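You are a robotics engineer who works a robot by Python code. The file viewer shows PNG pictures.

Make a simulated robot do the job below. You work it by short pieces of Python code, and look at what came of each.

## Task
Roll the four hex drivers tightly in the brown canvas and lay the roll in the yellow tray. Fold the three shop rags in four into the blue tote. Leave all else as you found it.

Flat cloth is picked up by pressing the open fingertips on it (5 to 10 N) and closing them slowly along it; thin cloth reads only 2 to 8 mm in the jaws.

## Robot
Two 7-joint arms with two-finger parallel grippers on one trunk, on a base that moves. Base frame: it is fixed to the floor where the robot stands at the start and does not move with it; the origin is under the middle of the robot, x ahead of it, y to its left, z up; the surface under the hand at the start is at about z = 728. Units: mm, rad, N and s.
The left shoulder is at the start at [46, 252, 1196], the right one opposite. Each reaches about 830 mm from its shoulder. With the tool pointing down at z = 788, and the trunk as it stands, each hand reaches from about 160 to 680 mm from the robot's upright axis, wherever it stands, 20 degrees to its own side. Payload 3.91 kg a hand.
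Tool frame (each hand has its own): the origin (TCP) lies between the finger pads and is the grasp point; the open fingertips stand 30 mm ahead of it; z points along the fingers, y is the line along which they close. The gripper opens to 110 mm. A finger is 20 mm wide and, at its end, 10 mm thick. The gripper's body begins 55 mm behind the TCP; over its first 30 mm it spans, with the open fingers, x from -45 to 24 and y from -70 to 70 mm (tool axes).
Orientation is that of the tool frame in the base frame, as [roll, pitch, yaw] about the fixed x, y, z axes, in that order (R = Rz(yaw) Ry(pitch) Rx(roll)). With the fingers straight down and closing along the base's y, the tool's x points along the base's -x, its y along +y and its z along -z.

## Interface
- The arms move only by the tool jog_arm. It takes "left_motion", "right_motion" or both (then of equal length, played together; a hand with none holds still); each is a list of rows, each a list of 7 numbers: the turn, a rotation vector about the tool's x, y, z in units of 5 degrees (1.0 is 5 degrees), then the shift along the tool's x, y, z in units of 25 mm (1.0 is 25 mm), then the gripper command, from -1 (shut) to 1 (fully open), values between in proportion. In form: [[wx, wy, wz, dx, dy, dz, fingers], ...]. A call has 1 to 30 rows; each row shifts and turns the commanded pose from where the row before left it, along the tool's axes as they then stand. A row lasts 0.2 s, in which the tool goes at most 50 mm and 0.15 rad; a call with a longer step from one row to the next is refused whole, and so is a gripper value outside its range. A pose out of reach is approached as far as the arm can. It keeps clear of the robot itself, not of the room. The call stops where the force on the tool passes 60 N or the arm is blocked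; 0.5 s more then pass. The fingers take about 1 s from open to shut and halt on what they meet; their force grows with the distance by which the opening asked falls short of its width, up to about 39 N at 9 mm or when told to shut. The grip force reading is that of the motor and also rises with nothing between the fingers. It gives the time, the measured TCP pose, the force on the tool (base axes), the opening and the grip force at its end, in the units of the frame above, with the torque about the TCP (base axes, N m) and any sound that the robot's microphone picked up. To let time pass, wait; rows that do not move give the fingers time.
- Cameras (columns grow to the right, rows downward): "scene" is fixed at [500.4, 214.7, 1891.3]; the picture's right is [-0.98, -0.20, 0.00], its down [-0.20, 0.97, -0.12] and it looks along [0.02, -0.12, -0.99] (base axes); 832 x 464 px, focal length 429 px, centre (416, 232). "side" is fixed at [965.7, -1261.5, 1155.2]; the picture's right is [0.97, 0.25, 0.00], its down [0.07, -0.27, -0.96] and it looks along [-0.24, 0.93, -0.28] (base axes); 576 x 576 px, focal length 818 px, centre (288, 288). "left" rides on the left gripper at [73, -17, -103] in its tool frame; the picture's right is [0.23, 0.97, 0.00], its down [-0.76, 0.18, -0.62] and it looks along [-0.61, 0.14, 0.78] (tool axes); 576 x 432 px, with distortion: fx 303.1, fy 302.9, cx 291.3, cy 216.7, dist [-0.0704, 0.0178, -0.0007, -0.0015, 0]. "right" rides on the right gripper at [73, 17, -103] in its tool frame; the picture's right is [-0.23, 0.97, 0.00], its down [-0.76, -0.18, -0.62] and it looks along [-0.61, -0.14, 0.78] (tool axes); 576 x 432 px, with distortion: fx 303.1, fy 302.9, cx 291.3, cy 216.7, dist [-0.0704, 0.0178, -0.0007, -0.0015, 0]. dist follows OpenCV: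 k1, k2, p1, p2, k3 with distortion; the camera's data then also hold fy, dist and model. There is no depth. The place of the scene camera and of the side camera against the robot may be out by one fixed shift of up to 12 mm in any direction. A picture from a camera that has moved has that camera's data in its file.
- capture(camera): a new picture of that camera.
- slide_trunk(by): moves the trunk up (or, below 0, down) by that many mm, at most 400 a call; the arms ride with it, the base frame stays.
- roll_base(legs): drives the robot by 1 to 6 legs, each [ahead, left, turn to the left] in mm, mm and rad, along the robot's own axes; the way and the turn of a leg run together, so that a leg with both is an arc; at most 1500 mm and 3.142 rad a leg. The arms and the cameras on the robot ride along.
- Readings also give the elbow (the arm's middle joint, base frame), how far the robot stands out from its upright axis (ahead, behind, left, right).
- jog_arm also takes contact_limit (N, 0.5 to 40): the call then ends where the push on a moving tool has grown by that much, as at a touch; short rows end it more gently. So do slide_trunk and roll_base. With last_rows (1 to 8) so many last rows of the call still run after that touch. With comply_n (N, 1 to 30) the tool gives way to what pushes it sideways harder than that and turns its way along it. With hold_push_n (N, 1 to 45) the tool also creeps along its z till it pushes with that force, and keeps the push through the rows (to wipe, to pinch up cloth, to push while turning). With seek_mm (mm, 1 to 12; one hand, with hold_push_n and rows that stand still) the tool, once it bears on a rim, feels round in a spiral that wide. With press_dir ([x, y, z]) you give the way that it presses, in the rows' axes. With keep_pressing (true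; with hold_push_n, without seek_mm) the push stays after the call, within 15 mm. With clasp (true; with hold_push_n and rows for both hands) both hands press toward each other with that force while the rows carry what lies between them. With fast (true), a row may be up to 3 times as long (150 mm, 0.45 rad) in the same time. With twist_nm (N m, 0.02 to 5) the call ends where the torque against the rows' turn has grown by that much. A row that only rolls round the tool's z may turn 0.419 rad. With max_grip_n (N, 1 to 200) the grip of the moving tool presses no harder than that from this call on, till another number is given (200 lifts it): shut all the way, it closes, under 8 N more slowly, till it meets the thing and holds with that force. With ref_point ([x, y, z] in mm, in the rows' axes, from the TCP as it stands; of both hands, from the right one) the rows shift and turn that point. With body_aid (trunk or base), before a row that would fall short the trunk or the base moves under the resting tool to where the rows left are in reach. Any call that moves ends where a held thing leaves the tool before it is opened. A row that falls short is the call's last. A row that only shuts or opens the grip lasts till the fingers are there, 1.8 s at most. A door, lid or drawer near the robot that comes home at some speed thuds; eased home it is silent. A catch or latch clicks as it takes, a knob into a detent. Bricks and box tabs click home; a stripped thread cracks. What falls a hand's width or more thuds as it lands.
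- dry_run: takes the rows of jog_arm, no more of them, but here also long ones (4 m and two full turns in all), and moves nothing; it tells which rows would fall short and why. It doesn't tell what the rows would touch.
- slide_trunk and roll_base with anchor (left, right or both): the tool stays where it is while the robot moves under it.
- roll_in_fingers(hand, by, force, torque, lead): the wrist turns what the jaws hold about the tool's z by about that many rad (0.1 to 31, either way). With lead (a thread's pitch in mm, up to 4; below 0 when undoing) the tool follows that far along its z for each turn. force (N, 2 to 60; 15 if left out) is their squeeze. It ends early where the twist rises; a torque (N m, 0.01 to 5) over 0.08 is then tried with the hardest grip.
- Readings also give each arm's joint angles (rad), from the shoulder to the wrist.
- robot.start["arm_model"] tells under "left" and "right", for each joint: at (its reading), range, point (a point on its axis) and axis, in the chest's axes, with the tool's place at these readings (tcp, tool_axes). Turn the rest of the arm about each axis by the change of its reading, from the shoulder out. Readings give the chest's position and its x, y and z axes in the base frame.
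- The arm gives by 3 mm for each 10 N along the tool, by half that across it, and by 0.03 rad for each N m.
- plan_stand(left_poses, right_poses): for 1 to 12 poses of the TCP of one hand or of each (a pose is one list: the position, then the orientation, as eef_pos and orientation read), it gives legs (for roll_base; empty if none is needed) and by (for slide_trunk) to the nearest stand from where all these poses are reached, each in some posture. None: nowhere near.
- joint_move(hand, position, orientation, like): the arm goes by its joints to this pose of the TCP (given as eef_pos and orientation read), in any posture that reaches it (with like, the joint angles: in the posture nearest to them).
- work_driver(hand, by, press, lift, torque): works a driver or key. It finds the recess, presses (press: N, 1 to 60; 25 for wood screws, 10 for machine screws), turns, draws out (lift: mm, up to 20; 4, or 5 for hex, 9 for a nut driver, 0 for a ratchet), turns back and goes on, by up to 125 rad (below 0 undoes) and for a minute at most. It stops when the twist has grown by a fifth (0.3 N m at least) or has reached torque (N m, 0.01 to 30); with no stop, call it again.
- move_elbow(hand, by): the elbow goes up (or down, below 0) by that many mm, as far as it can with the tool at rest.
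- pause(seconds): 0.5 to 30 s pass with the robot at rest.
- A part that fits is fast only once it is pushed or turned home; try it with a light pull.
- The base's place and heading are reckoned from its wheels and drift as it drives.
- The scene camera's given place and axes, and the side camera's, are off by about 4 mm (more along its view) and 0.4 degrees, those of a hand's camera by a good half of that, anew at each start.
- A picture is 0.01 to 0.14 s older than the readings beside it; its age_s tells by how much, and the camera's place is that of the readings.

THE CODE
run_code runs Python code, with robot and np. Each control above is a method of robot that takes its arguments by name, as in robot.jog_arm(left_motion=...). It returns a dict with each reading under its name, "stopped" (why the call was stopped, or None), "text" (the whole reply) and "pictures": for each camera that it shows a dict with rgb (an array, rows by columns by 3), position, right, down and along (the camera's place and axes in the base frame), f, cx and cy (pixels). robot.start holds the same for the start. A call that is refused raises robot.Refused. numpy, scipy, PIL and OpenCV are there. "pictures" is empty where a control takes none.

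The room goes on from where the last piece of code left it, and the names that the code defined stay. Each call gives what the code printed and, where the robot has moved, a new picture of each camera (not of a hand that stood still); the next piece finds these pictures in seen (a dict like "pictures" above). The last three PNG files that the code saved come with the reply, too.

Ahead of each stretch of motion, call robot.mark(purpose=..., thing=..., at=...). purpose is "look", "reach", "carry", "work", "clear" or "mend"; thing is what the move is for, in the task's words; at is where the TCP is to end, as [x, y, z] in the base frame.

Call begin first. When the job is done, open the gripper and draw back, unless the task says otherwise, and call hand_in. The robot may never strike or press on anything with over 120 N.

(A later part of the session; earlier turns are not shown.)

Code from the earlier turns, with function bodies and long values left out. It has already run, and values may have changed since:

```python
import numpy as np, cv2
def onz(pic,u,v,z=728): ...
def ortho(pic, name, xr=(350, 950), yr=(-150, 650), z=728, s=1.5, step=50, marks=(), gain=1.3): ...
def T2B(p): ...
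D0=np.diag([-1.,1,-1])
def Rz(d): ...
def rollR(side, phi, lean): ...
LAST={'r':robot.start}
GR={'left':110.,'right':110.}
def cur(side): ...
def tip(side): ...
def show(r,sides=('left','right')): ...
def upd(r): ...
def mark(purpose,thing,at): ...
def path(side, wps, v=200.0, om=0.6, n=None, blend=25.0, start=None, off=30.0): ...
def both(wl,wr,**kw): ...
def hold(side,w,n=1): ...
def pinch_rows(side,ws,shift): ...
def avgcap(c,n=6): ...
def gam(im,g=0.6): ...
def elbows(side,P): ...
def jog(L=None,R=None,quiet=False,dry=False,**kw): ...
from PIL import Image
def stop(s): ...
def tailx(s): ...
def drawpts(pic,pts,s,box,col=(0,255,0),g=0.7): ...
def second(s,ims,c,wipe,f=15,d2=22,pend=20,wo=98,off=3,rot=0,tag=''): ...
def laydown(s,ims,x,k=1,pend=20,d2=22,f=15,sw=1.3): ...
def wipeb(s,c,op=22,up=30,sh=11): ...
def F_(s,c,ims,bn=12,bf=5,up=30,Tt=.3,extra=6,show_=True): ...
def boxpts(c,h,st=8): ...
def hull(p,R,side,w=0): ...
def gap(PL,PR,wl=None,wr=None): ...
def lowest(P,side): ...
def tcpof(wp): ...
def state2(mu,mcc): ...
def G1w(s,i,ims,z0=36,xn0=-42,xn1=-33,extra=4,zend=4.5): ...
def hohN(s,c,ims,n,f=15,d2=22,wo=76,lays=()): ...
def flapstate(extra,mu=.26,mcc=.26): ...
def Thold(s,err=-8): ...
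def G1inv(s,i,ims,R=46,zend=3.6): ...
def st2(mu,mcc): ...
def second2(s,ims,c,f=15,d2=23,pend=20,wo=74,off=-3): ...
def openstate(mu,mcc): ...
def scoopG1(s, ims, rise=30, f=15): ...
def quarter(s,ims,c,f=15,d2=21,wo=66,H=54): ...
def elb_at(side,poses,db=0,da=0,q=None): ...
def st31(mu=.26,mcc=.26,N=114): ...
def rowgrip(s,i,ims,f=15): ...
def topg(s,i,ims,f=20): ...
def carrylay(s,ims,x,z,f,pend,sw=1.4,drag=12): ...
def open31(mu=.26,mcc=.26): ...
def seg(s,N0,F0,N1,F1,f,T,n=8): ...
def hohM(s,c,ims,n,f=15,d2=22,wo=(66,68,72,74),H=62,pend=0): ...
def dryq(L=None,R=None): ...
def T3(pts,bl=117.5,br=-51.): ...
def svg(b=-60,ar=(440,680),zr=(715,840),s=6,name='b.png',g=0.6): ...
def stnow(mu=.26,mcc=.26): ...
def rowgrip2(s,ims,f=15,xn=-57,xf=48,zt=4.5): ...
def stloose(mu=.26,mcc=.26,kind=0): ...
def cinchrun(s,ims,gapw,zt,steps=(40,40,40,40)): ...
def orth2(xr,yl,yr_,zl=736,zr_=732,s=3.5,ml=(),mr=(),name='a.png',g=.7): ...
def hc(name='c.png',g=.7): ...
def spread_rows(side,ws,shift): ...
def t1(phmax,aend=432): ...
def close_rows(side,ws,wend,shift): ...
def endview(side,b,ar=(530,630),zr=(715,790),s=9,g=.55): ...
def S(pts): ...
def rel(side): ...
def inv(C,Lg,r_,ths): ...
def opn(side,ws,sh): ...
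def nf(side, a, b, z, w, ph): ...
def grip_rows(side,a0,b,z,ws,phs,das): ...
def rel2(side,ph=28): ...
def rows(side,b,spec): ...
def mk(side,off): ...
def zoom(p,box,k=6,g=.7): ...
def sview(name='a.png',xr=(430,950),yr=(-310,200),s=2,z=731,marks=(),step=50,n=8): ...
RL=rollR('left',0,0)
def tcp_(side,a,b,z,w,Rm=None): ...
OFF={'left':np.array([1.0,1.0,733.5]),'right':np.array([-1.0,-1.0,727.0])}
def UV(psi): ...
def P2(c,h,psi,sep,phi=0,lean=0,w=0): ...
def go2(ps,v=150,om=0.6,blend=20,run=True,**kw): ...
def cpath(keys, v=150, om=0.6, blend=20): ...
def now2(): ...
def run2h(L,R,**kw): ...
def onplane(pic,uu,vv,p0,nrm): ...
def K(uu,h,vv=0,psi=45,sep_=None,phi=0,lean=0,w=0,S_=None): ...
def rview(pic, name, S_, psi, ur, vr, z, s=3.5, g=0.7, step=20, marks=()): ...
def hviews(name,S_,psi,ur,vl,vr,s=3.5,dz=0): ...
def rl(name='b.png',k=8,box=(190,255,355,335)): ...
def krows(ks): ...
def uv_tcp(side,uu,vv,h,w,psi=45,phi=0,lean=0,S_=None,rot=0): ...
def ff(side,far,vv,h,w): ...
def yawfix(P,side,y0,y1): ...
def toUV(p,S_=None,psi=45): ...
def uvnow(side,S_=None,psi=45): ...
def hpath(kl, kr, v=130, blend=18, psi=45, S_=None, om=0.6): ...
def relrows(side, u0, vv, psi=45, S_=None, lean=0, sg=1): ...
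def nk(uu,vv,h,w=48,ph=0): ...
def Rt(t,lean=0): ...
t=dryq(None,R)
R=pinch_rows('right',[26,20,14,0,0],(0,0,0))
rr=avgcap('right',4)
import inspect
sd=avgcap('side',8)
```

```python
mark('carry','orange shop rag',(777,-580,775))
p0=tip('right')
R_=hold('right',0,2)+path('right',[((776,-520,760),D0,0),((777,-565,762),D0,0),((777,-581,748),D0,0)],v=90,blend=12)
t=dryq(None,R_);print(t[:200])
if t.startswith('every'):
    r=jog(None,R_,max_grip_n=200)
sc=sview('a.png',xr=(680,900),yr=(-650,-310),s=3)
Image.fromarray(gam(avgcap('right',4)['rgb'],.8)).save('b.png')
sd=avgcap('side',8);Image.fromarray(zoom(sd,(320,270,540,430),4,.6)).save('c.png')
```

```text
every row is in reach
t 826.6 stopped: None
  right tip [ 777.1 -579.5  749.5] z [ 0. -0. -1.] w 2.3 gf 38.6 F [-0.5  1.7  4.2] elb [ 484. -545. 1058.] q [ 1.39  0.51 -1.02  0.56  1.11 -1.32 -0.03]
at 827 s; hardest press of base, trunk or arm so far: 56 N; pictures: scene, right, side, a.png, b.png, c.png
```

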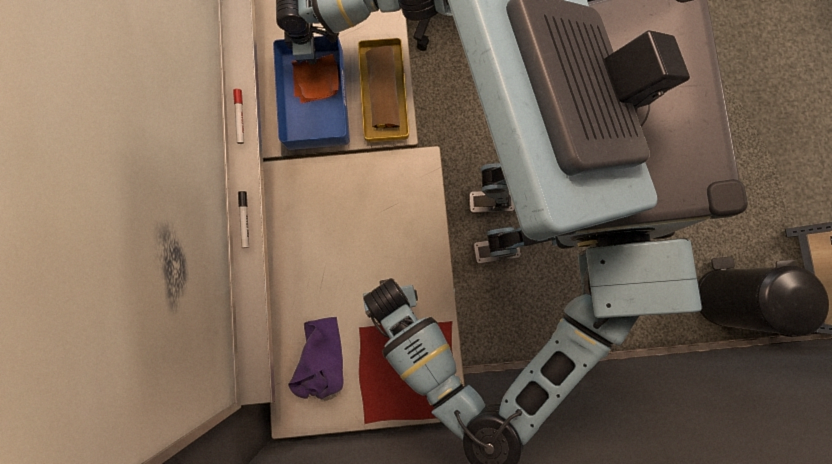

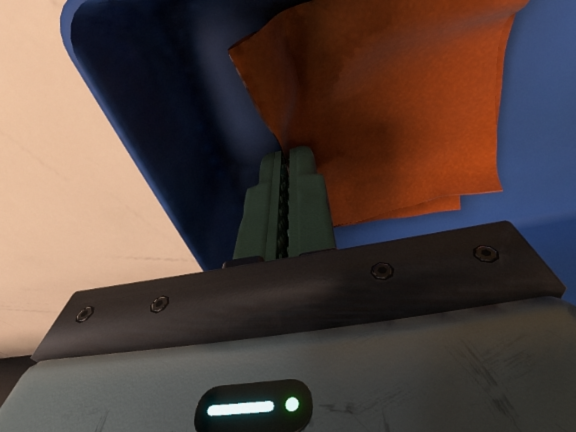

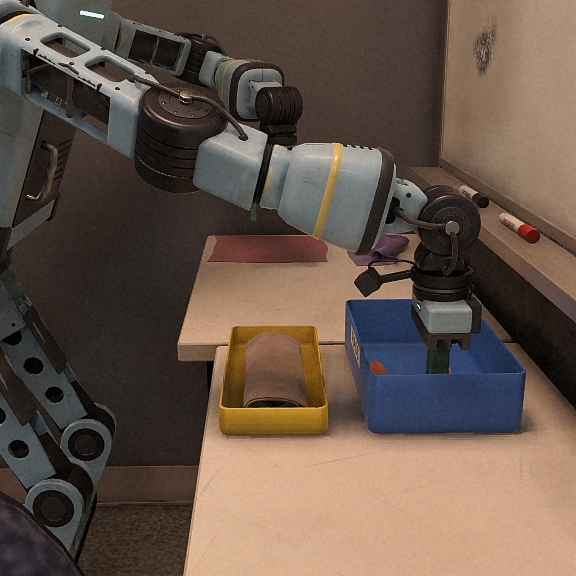

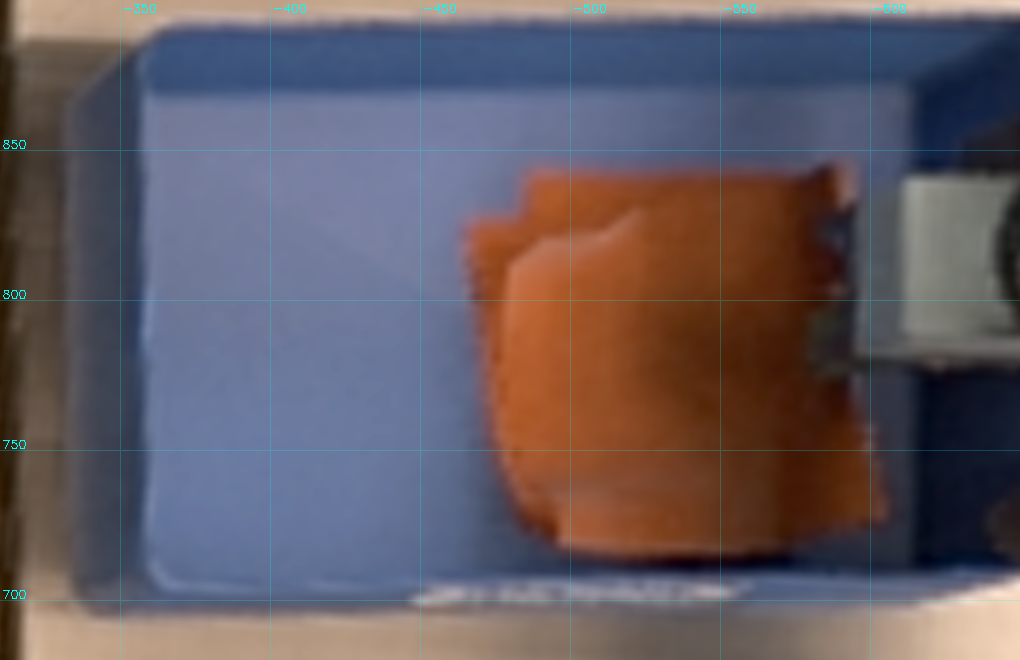

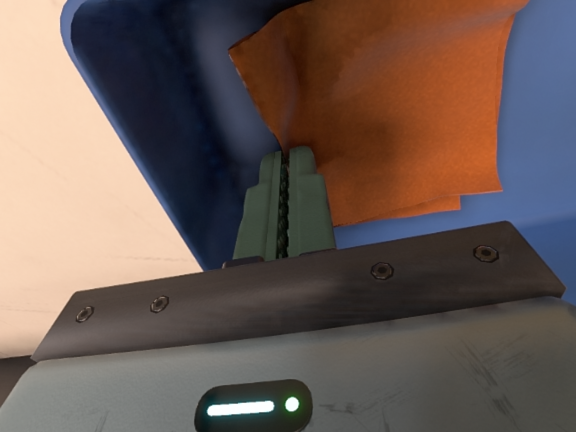

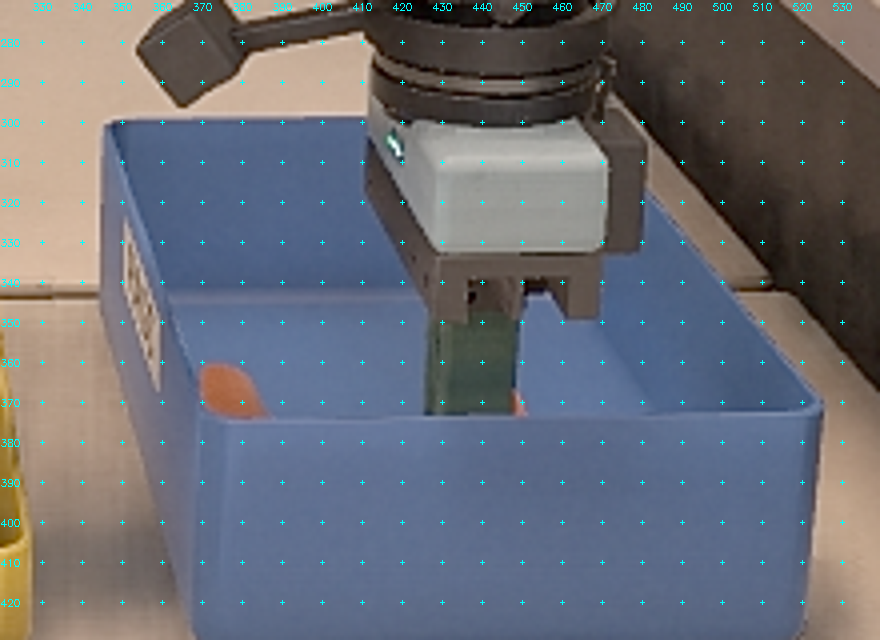

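```python
print(cur('left')[1].round(2), rollR('left',0,0).round(2), rollR('right',0,0).round(2))
for lean in (0,-10,-20,-30):
    L_=path('left',[((580,180,775),rollR('left',0,lean),90),((579,192,740),rollR('left',0,lean),90)],v=150)
    print(lean,elbows('left',L_).round()[-1],dryq(L_)[:80])
```

```text
[[-0.08  1.   -0.  ]
 [ 1.    0.08  0.  ]
 [ 0.   -0.   -1.  ]] [[-0.  1.  0.]
 [ 1.  0.  0.]
 [ 0.  0. -1.]] [[-0. -1.  0.]
 [-1.  0.  0.]
 [ 0.  0. -1.]]
0 [ 381.  375. 1111.] every row is in reach
-10 [ 403.  359. 1106.] every row is in reach
-20 [ 427.  337. 1100.] every row is in reach
-30 [ 450.  311. 1092.] every row is in reach
at 827 s; hardest press of base, trunk or arm so far: 56 N; pictures: scene, side
```

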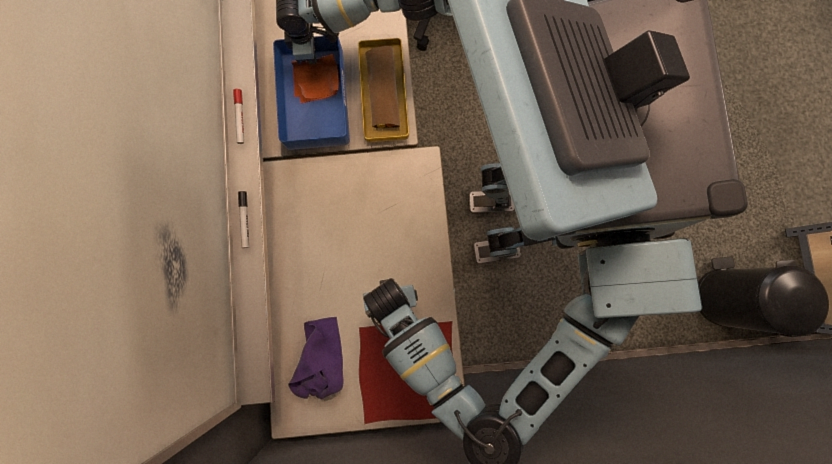

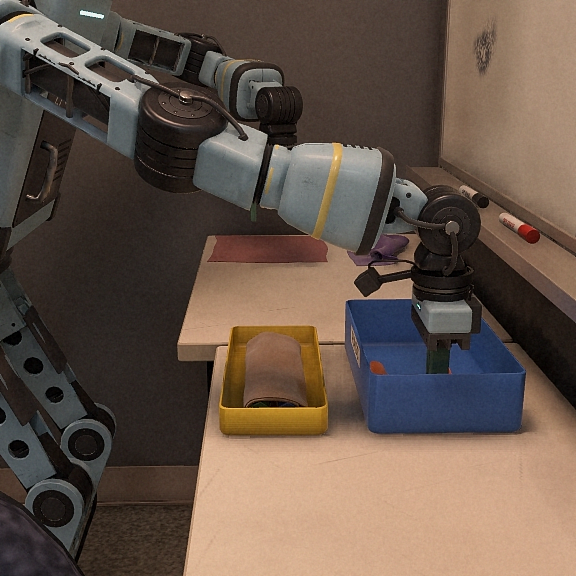

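```python
mark('clear','orange shop rag',(777,-576,840))
R_=path('right',[((777,-581,743),D0,0)],n=1)+[tcp_('right',777,-581,743,w,D0) for w in (14,26,26)]
r=jog(None,R_)
R_=path('right',[((777,-580,775),D0,26),((775,-570,835),D0,30),((730,-470,870),Rz(35)@D0,42),((650,-370,860),rollR('right',0,0),42)],v=220,om=0.7,blend=25)
L_=path('left',[((580,185,775),rollR('left',0,-15),90),((579,198,742),rollR('left',0,-15),90)],n=len(R_))
mark('reach','red shop rag',(579,190,771))
r=run2h(L_,R_)
sc=sview('a.png',xr=(430,950),yr=(-650,440),s=1.2)
```

```text
t 827.7 stopped: None
  right tip [ 777.  -582.2  741.2] z [-0. -0. -1.] w 25.5 gf 0.0 F [0.  0.1 0.5] elb [ 488. -538. 1058.] q [ 1.4   0.49 -1.02  0.49  1.11 -1.3  -0.06]
15 every row is in reach gap 423.0
t 831.2 stopped: None
  left tip [578.3 198.6 740.8] z [-0.    0.26 -0.97] w 90.0 gf 0.1 F [0.5 0.7 0.2] elb [ 410.  353. 1102.] q [ 1.5   0.95 -1.79  1.82  1.01 -1.33 -0.52]
  right tip [ 650.5 -370.2  859.8] z [ 0. -0. -1.] w 41.6 gf 0.1 F [0.1 0.4 0.5] elb [ 451. -605. 1072.] q [ 1.39  0.73 -1.22  1.77  1.18 -1.63 -0.61]
at 831 s; hardest press of base, trunk or arm so far: 56 N; pictures: scene, right, left, side, a.png
```

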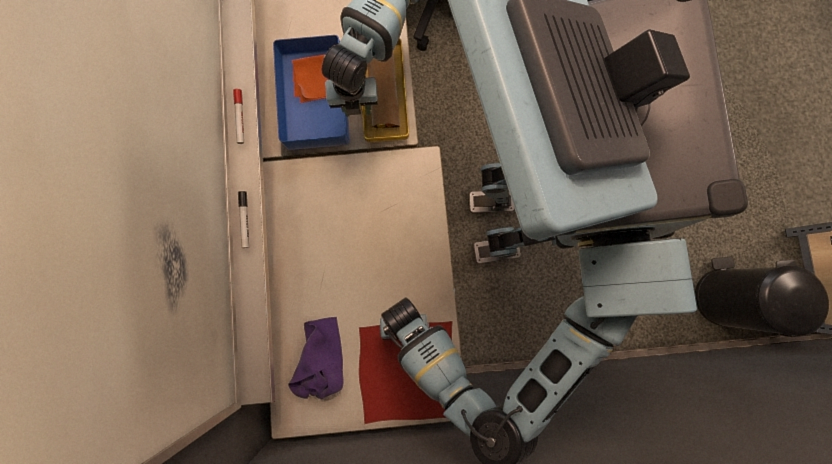

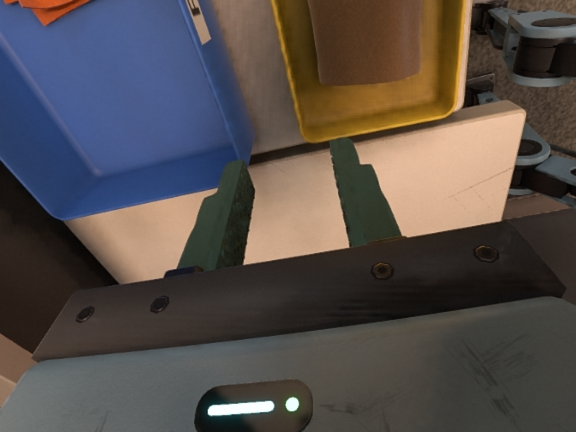

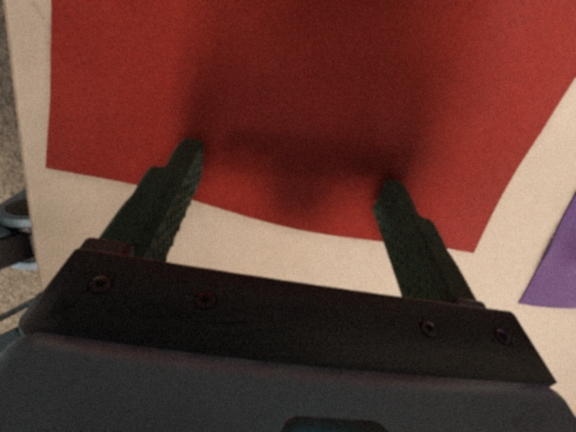

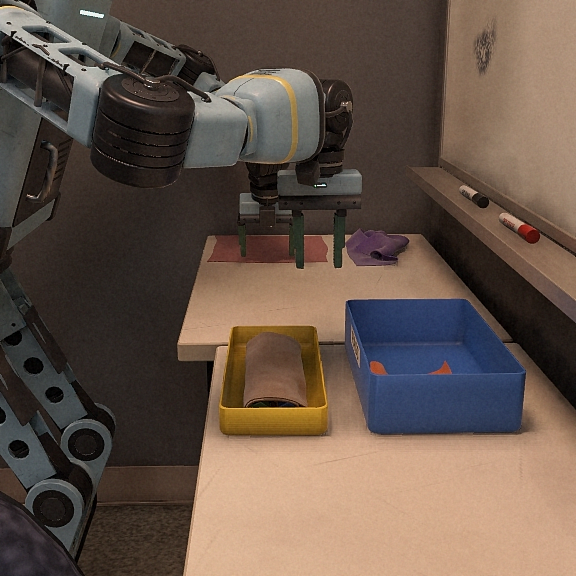

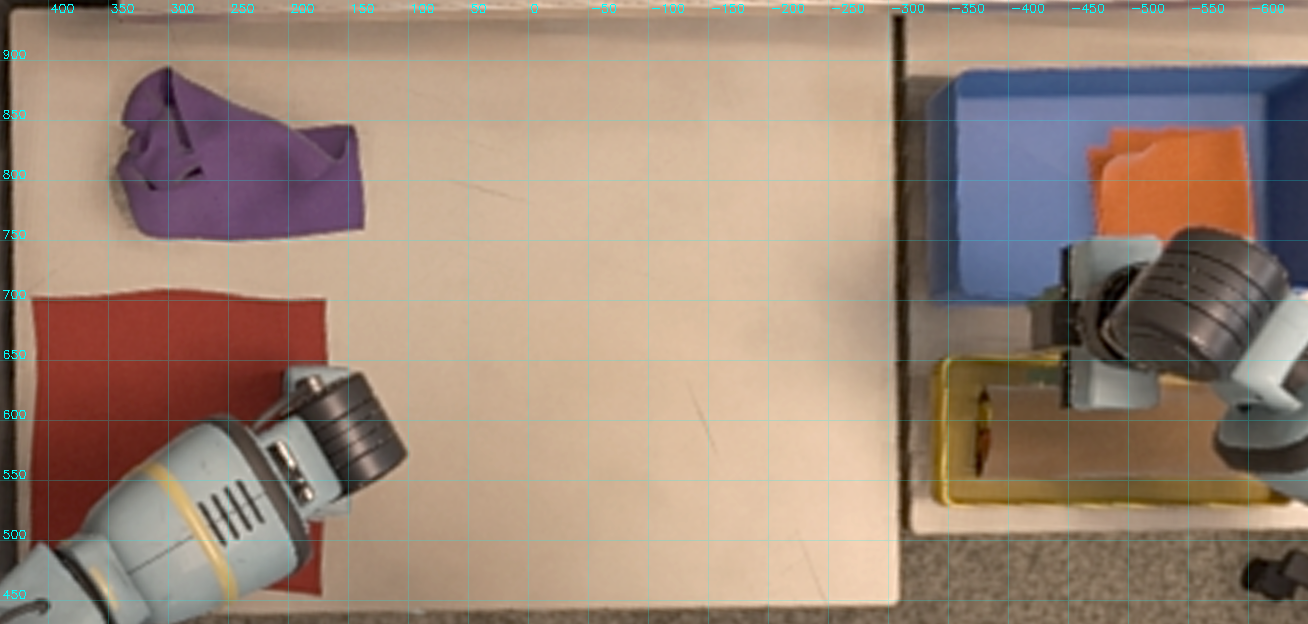

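```python
Rl=rollR('left',0,-15)
mark('carry','red shop rag',(590,-160,765))
p=tip('left')
L_=hold('left',90,3)+path('left',[((590,-152,p[2]),Rl,90)],v=110)
t=dryq(L_);print(len(L_),t[:100])
if t.startswith('every'):
    r=jog(hold('left',90,4),hold_push_n=4)
    print(r['text'][:300])
```

```text
20 every row is in reach
t 832.3 stopped: None
  left tip [578.8 200.1 736.1] z [-0.    0.26 -0.97] w 90.0 gf 0.0 F [0.4 0.8 0.1] elb [ 410.  352. 1100.] q [ 1.49  0.94 -1.79  1.8   1.01 -1.32 -0.53]
t: 832.3
left_eef_pos: [503.4, 344.4, 765.1]
left_orientation: [-3.14, -0.262, 1.852]
left_ft_force: [0.2, 0.9, 0.1]
left_mean force: [0.31, 0.78, 0.12]
left_torque: [-0.12, 0.02, 0.02]
left_gripper_width: 90.0
left_finger_force: 0.0
left_joint angles: [1.487, 0.944, -1.792, 1.803, 1.009, -1.318, -0
at 832 s; hardest press of base, trunk or arm so far: 56 N; pictures: scene, left, side
```

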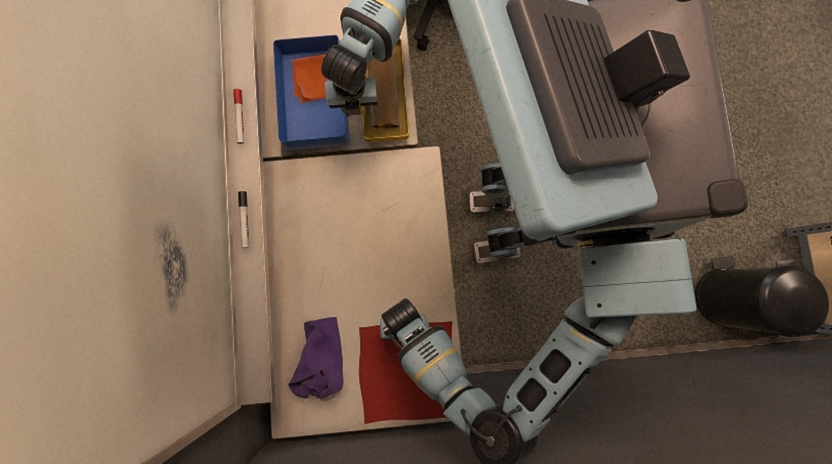

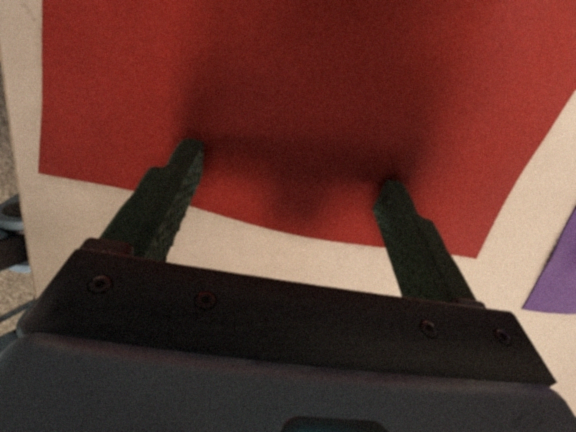

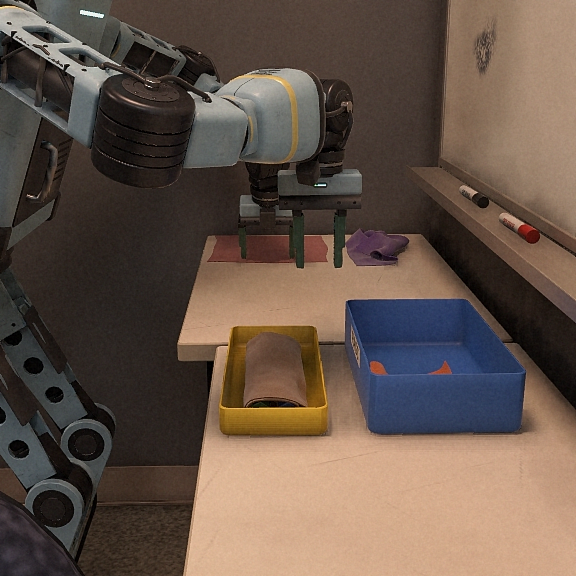

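```python
p=tip('left')
L_=hold('left',90,3)+path('left',[((590,-150,p[2]),Rl,90)],v=110)
r=jog(L_,hold_push_n=4)
sc=sview('a.png',xr=(430,950),yr=(-310,440),s=1.6)
```

```text
t 836.7 stopped: None
  left tip [ 589.6 -146.5  735.4] z [-0.    0.26 -0.97] w 90.0 gf 0.1 F [ 0.1  5.1 16.8] elb [ 500.   79. 1028.] q [ 1.39  0.03 -1.66  1.3   1.02 -1.61 -0.22]
at 837 s; hardest press of base, trunk or arm so far: 56 N; pictures: scene, left, side, a.png
```

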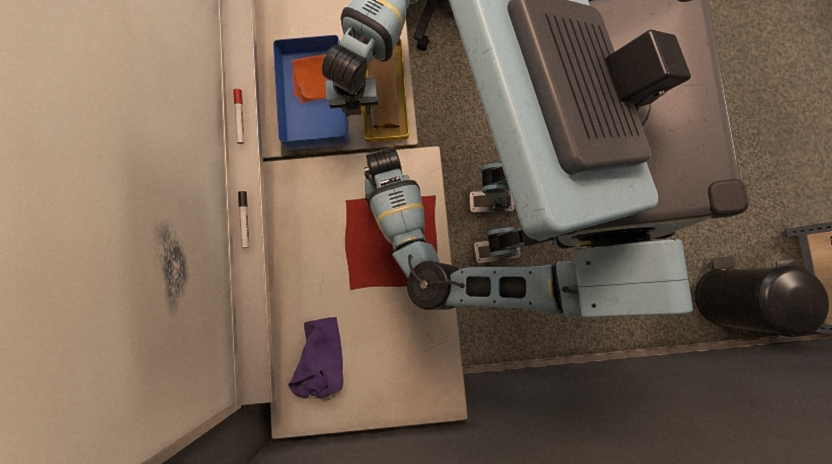

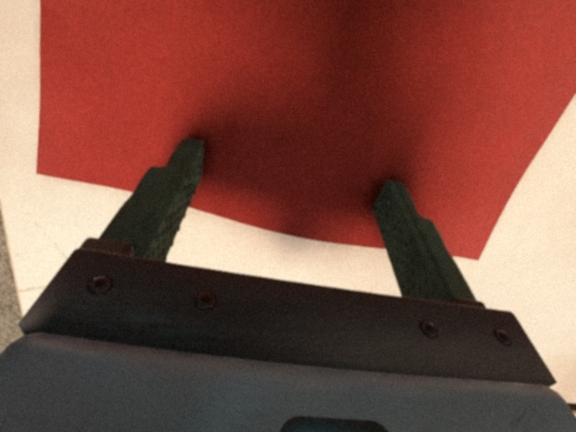

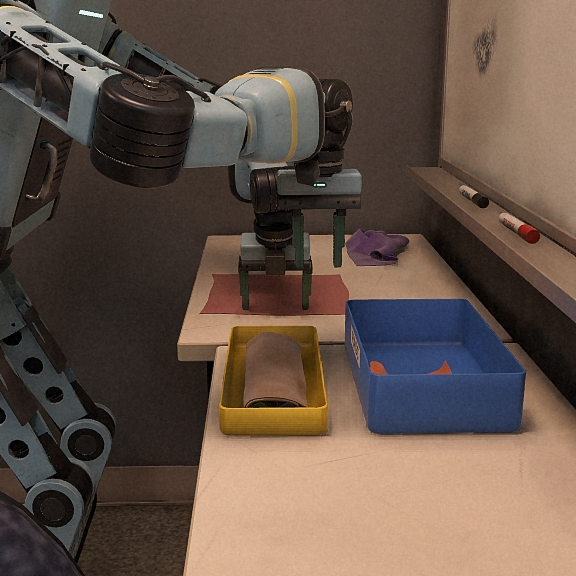

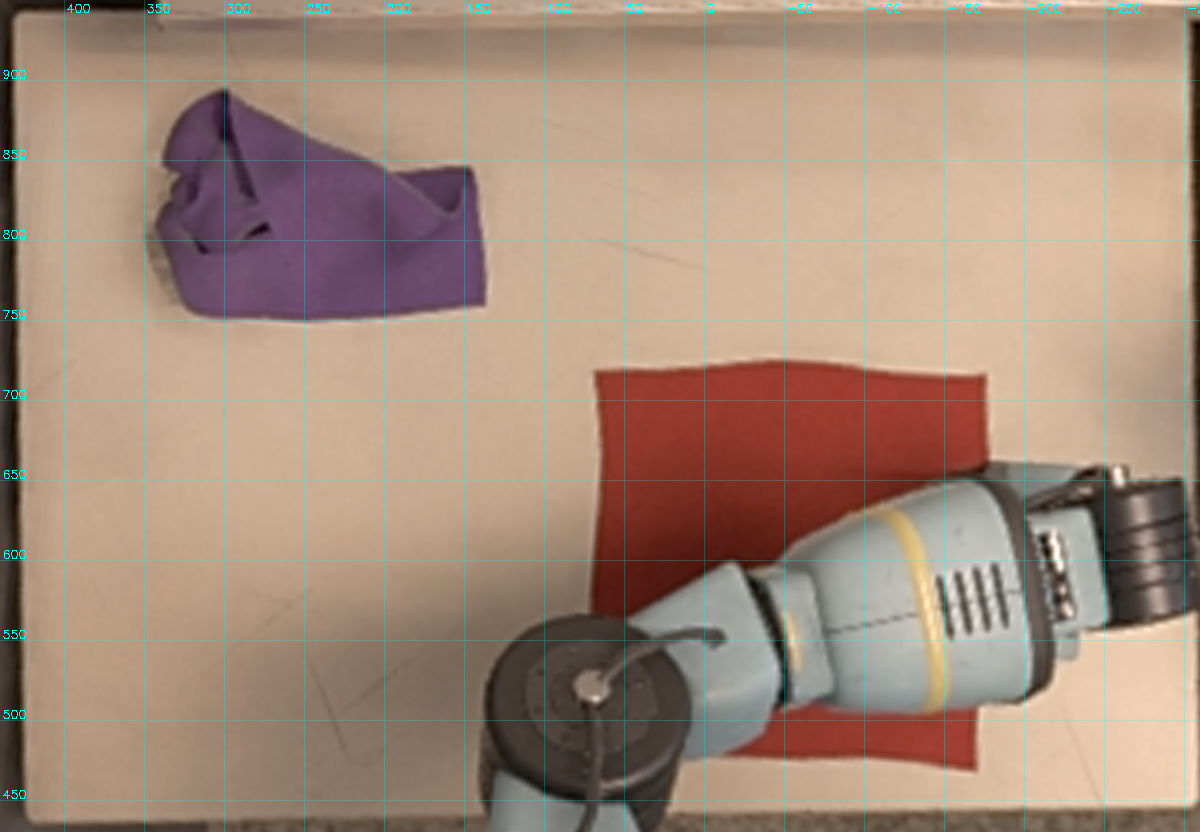

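```python
RLv=rollR('left',0,0);RRv=rollR('right',0,0)
L_,R_=both([((590,-143,760),Rl,90),((596,10,765),RLv,42),((597,39,750),RLv,42),((597,39,739),RLv,42)],
           [((630,-300,830),RRv,42),((595,-160,770),RRv,42),((593,-143,748),RRv,42),((593,-143,733),RRv,42)],v=150,blend=15)
mark('reach','red shop rag',(593,-143,763))
r=run2h(L_,R_)
```

```text
11 every row is in reach gap 62.0
t 839.4 stopped: None
  left tip [595.4  37.7 732.8] z [ 0.01 -0.   -1.  ] w 42.1 gf 0.2 F [-0.3 -0.5  4.9] elb [ 443.  290. 1048.] q [ 1.34  0.7  -1.56  1.75  1.06 -1.3  -0.44]
  right tip [ 593.6 -142.8  733. ] z [-0.    0.01 -1.  ] w 41.6 gf 0.0 F [-0.3  0.3  0.5] elb [ 476. -426.  991.] q [ 1.24  0.15 -1.42  1.43  0.91 -1.5  -0.32]
at 839 s; hardest press of base, trunk or arm so far: 56 N; pictures: scene, right, left, side
```

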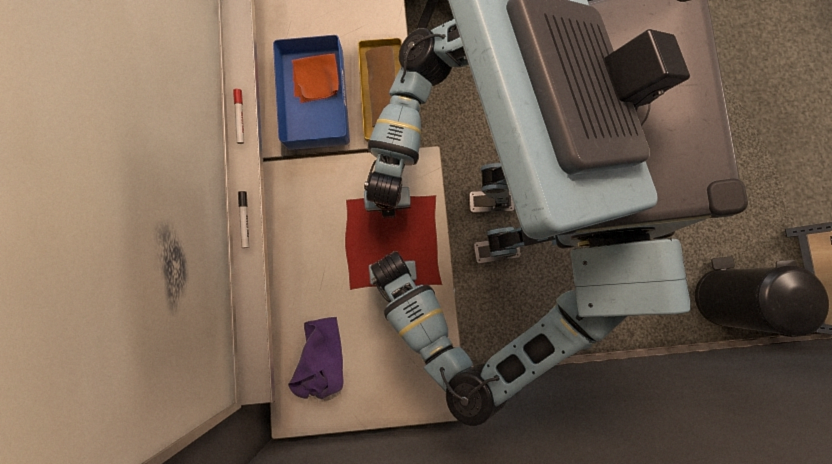

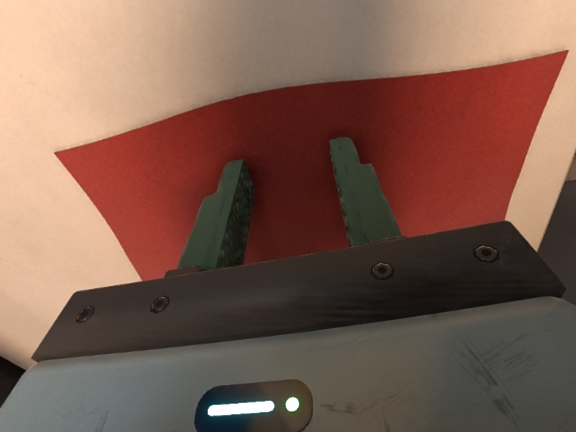

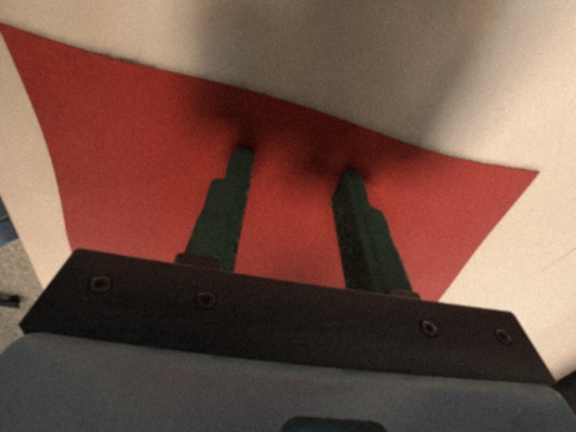

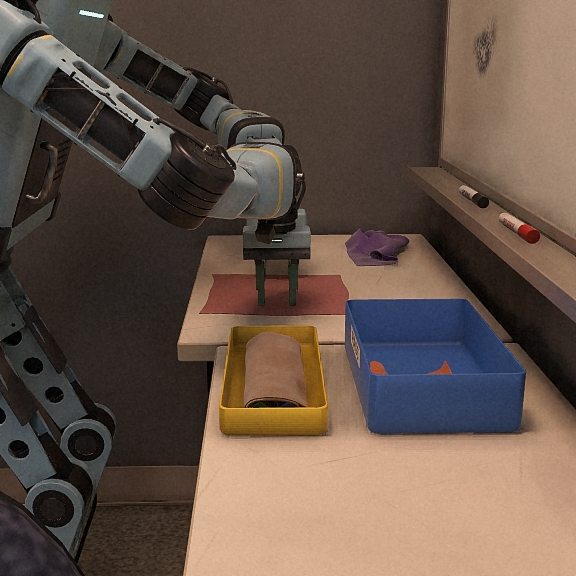

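```python
pl=avgcap('left',2);pr=avgcap('right',2)
for pic,z,pts in ((pl,733,[(-3,23),(538,172)]),(pr,727,[(55,153),(568,50)])):
    X=[np.array(onz(pic,*p,z)) if onz.__code__.co_argcount==4 else np.array(onz(pic,p,z)) for p in pts];print(np.round(X,1),np.mean(X,0).round(1))
print(tip('left'),tip('right'))
sc=sview('a.png',xr=(430,770),yr=(-230,130),s=3,step=20)
```

```text
[[471.6  78.2 733. ]
 [716.7  70.5 733. ]] [594.2  74.4 733. ]
[[ 710.9 -175.5  727. ]
 [ 465.1 -167.3  727. ]] [ 588.  -171.4  727. ]
[595.44285594  37.72528252 732.80052916] [ 593.63974828 -142.83127338  733.00041305]
at 839 s; hardest press of base, trunk or arm so far: 56 N; pictures: a.png
```

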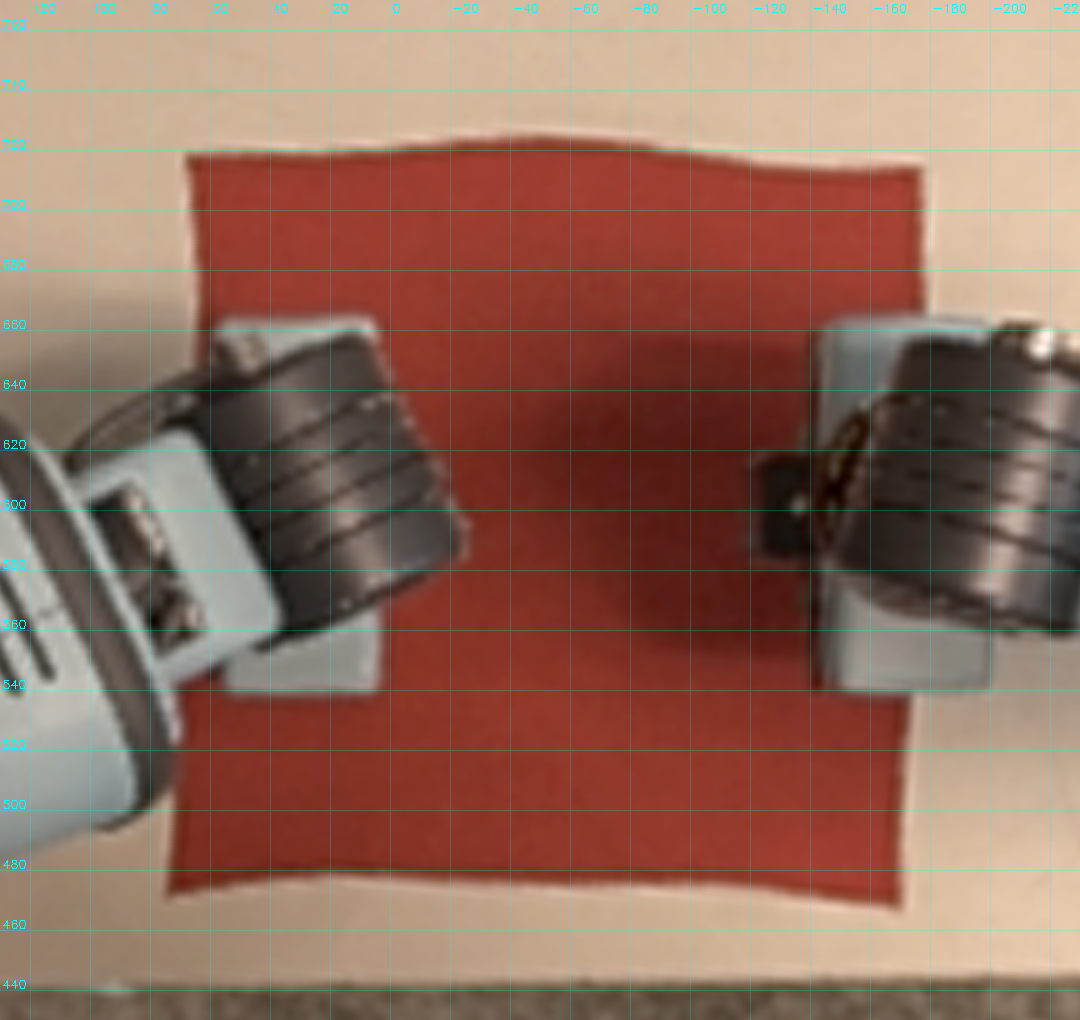

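```python
mark('reach','red shop rag',(591,-143,757))
ws=[42,42,42,42,38,34,30,26,22,18,14,0,0]
L_=pinch_rows('left',ws,(0,0,0))
p,Rm=cur('right');R_=[(p+np.array([-3,0,-2.5]),Rm,w) for w in ws]
r=jog(L_,R_,hold_push_n=7,max_grip_n=200)
rl('b.png',6,(180,240,370,335))
```

```text
t 852.7 stopped: None
  left tip [595.7  37.5 732.7] z [ 0.01 -0.01 -1.  ] w 2.1 gf 39.1 F [-0.7  0.6  6.8] elb [ 443.  291. 1048.] q [ 1.34  0.7  -1.56  1.75  1.05 -1.29 -0.45]
  right tip [ 590.5 -142.4  726.9] z [ 0.    0.01 -1.  ] w 2.1 gf 38.9 F [-0.3  0.6  6.3] elb [ 474. -426.  988.] q [ 1.23  0.15 -1.43  1.43  0.9  -1.49 -0.32]
at 853 s; hardest press of base, trunk or arm so far: 56 N; pictures: scene, right, left, side, b.png
```

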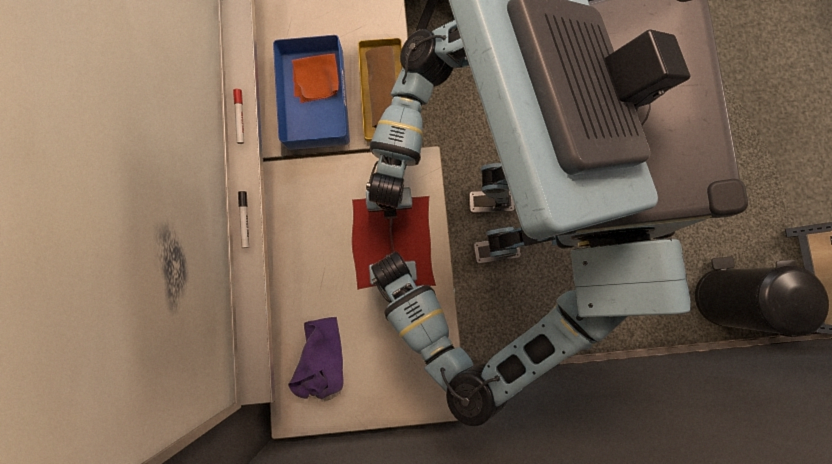

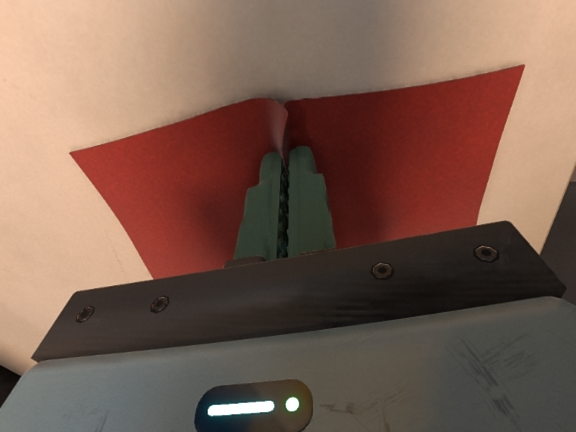

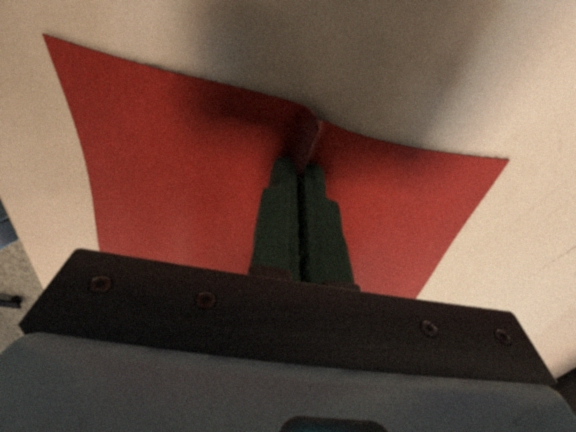

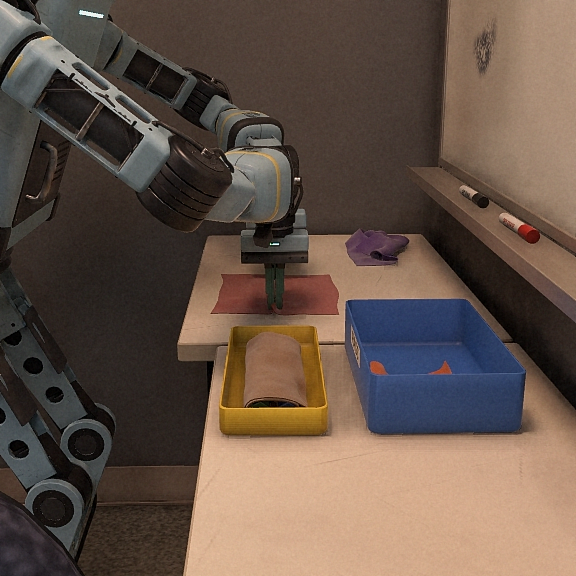

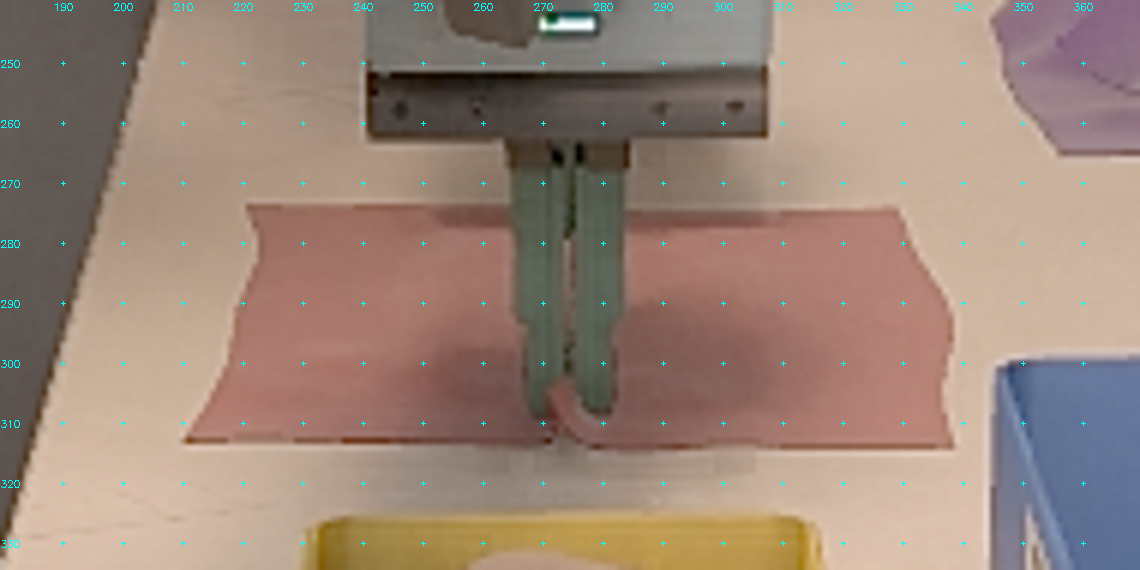

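```python
PL0=tip('left').copy();PR0=tip('right').copy()
def two(keys,v=130,blend=20,om=0.6,n=None):
    # keys: (da,db,h,phi,w)
    wl=[(PL0+np.array([k[0],k[1]+1,k[2]]),rollR('left',k[3],0),k[4]) for k in keys]
    wr=[(PR0+np.array([k[0],k[1]-1,k[2]]),rollR('right',k[3],0),k[4]) for k in keys]
    if n: return path('left',wl,v=v,blend=blend,om=om,n=n),path('right',wr,v=v,blend=blend,om=om,n=n)
    return both(wl,wr,v=v,blend=blend,om=om)
mark('work','red shop rag',PR0+np.array([80,0,165]))
L_,R_=two([(0,0,40,0,0),(12,0,110,0,0),(80,0,135,0,0)])
r=run2h(L_,R_)
rl('b.png',6,(210,200,400,335))
```

```text
9 every row is in reach gap 91.0
t 855.0 stopped: None
  left tip [675.5  38.4 865. ] z [-0.  0. -1.] w 2.1 gf 39.0 F [ 0.1 -0.9 -0.1] elb [ 482.  277. 1106.] q [ 1.58  0.65 -1.43  1.64  1.3  -1.53 -0.59]
  right tip [ 671.4 -143.3  858. ] z [ 0. -0. -1.] w 2.1 gf 39.0 F [0.1 1.9 0.7] elb [ 517. -409. 1056.] q [ 1.46  0.1  -1.26  1.34  1.06 -1.69 -0.43]
at 856 s; hardest press of base, trunk or arm so far: 56 N; pictures: scene, right, left, side, b.png
```

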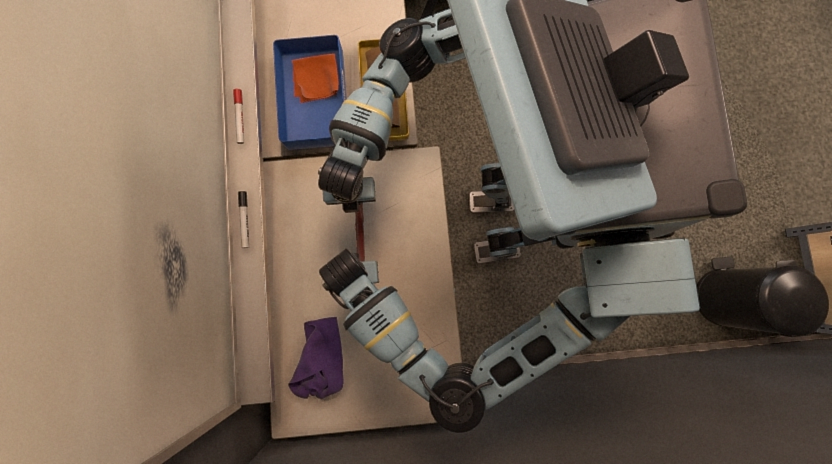

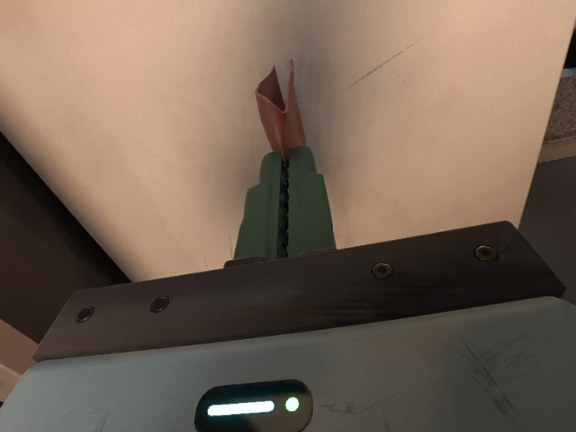

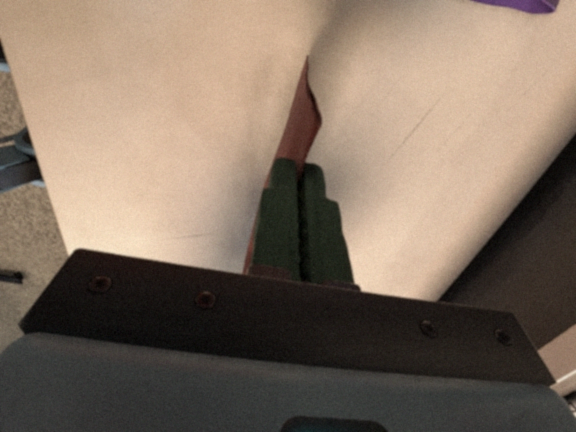

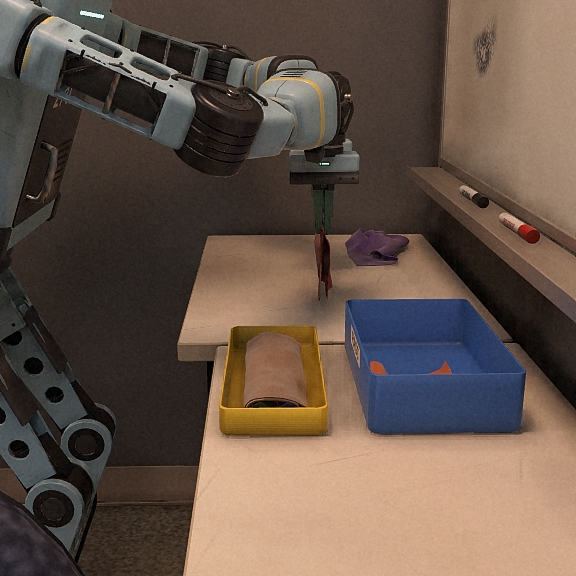

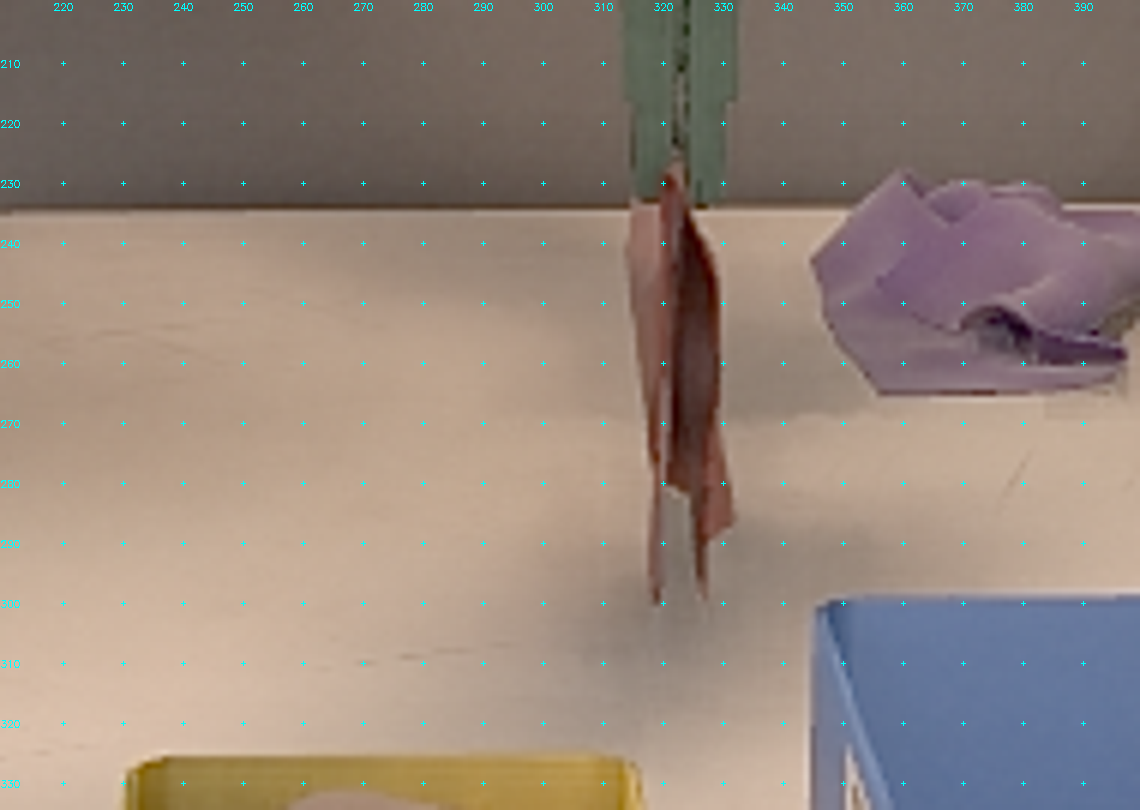

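```python
mark('work','red shop rag',PR0+np.array([-92,0,38]))
keys=[(60,0,106,0,0),(25,0,86,-8,0),(-15,0,60,-20,0),(-50,0,34,-32,0),(-72,0,16,-40,0)]
L_,R_=two(keys,v=130,blend=15)
print(elbows('left',L_)[-1].round(),elbows('right',R_)[-1].round())
r=run2h(L_,R_)
rl('b.png',6,(170,220,360,335))
```

```text
[ 362.  332. 1009.] [ 437. -444.  951.]
10 every row is in reach gap 91.0
t 858.9 stopped: None
  left tip [524.2  37.9 749. ] z [ 0.65 -0.   -0.76] w 2.1 gf 39.0 F [ 0.7 -0.9  0.2] elb [ 364.  331. 1011.] q [ 1.05  0.86 -1.75  2.24 -0.14 -1.4   0.15]
  right tip [ 518.1 -144.9  742.9] z [ 0.64  0.   -0.77] w 2.1 gf 39.2 F [0.4 1.9 0.2] elb [ 441. -445.  955.] q [ 1.12  0.21 -1.82  1.91  0.03 -1.69  0.24]
at 859 s; hardest press of base, trunk or arm so far: 56 N; pictures: scene, right, left, side, b.png
```

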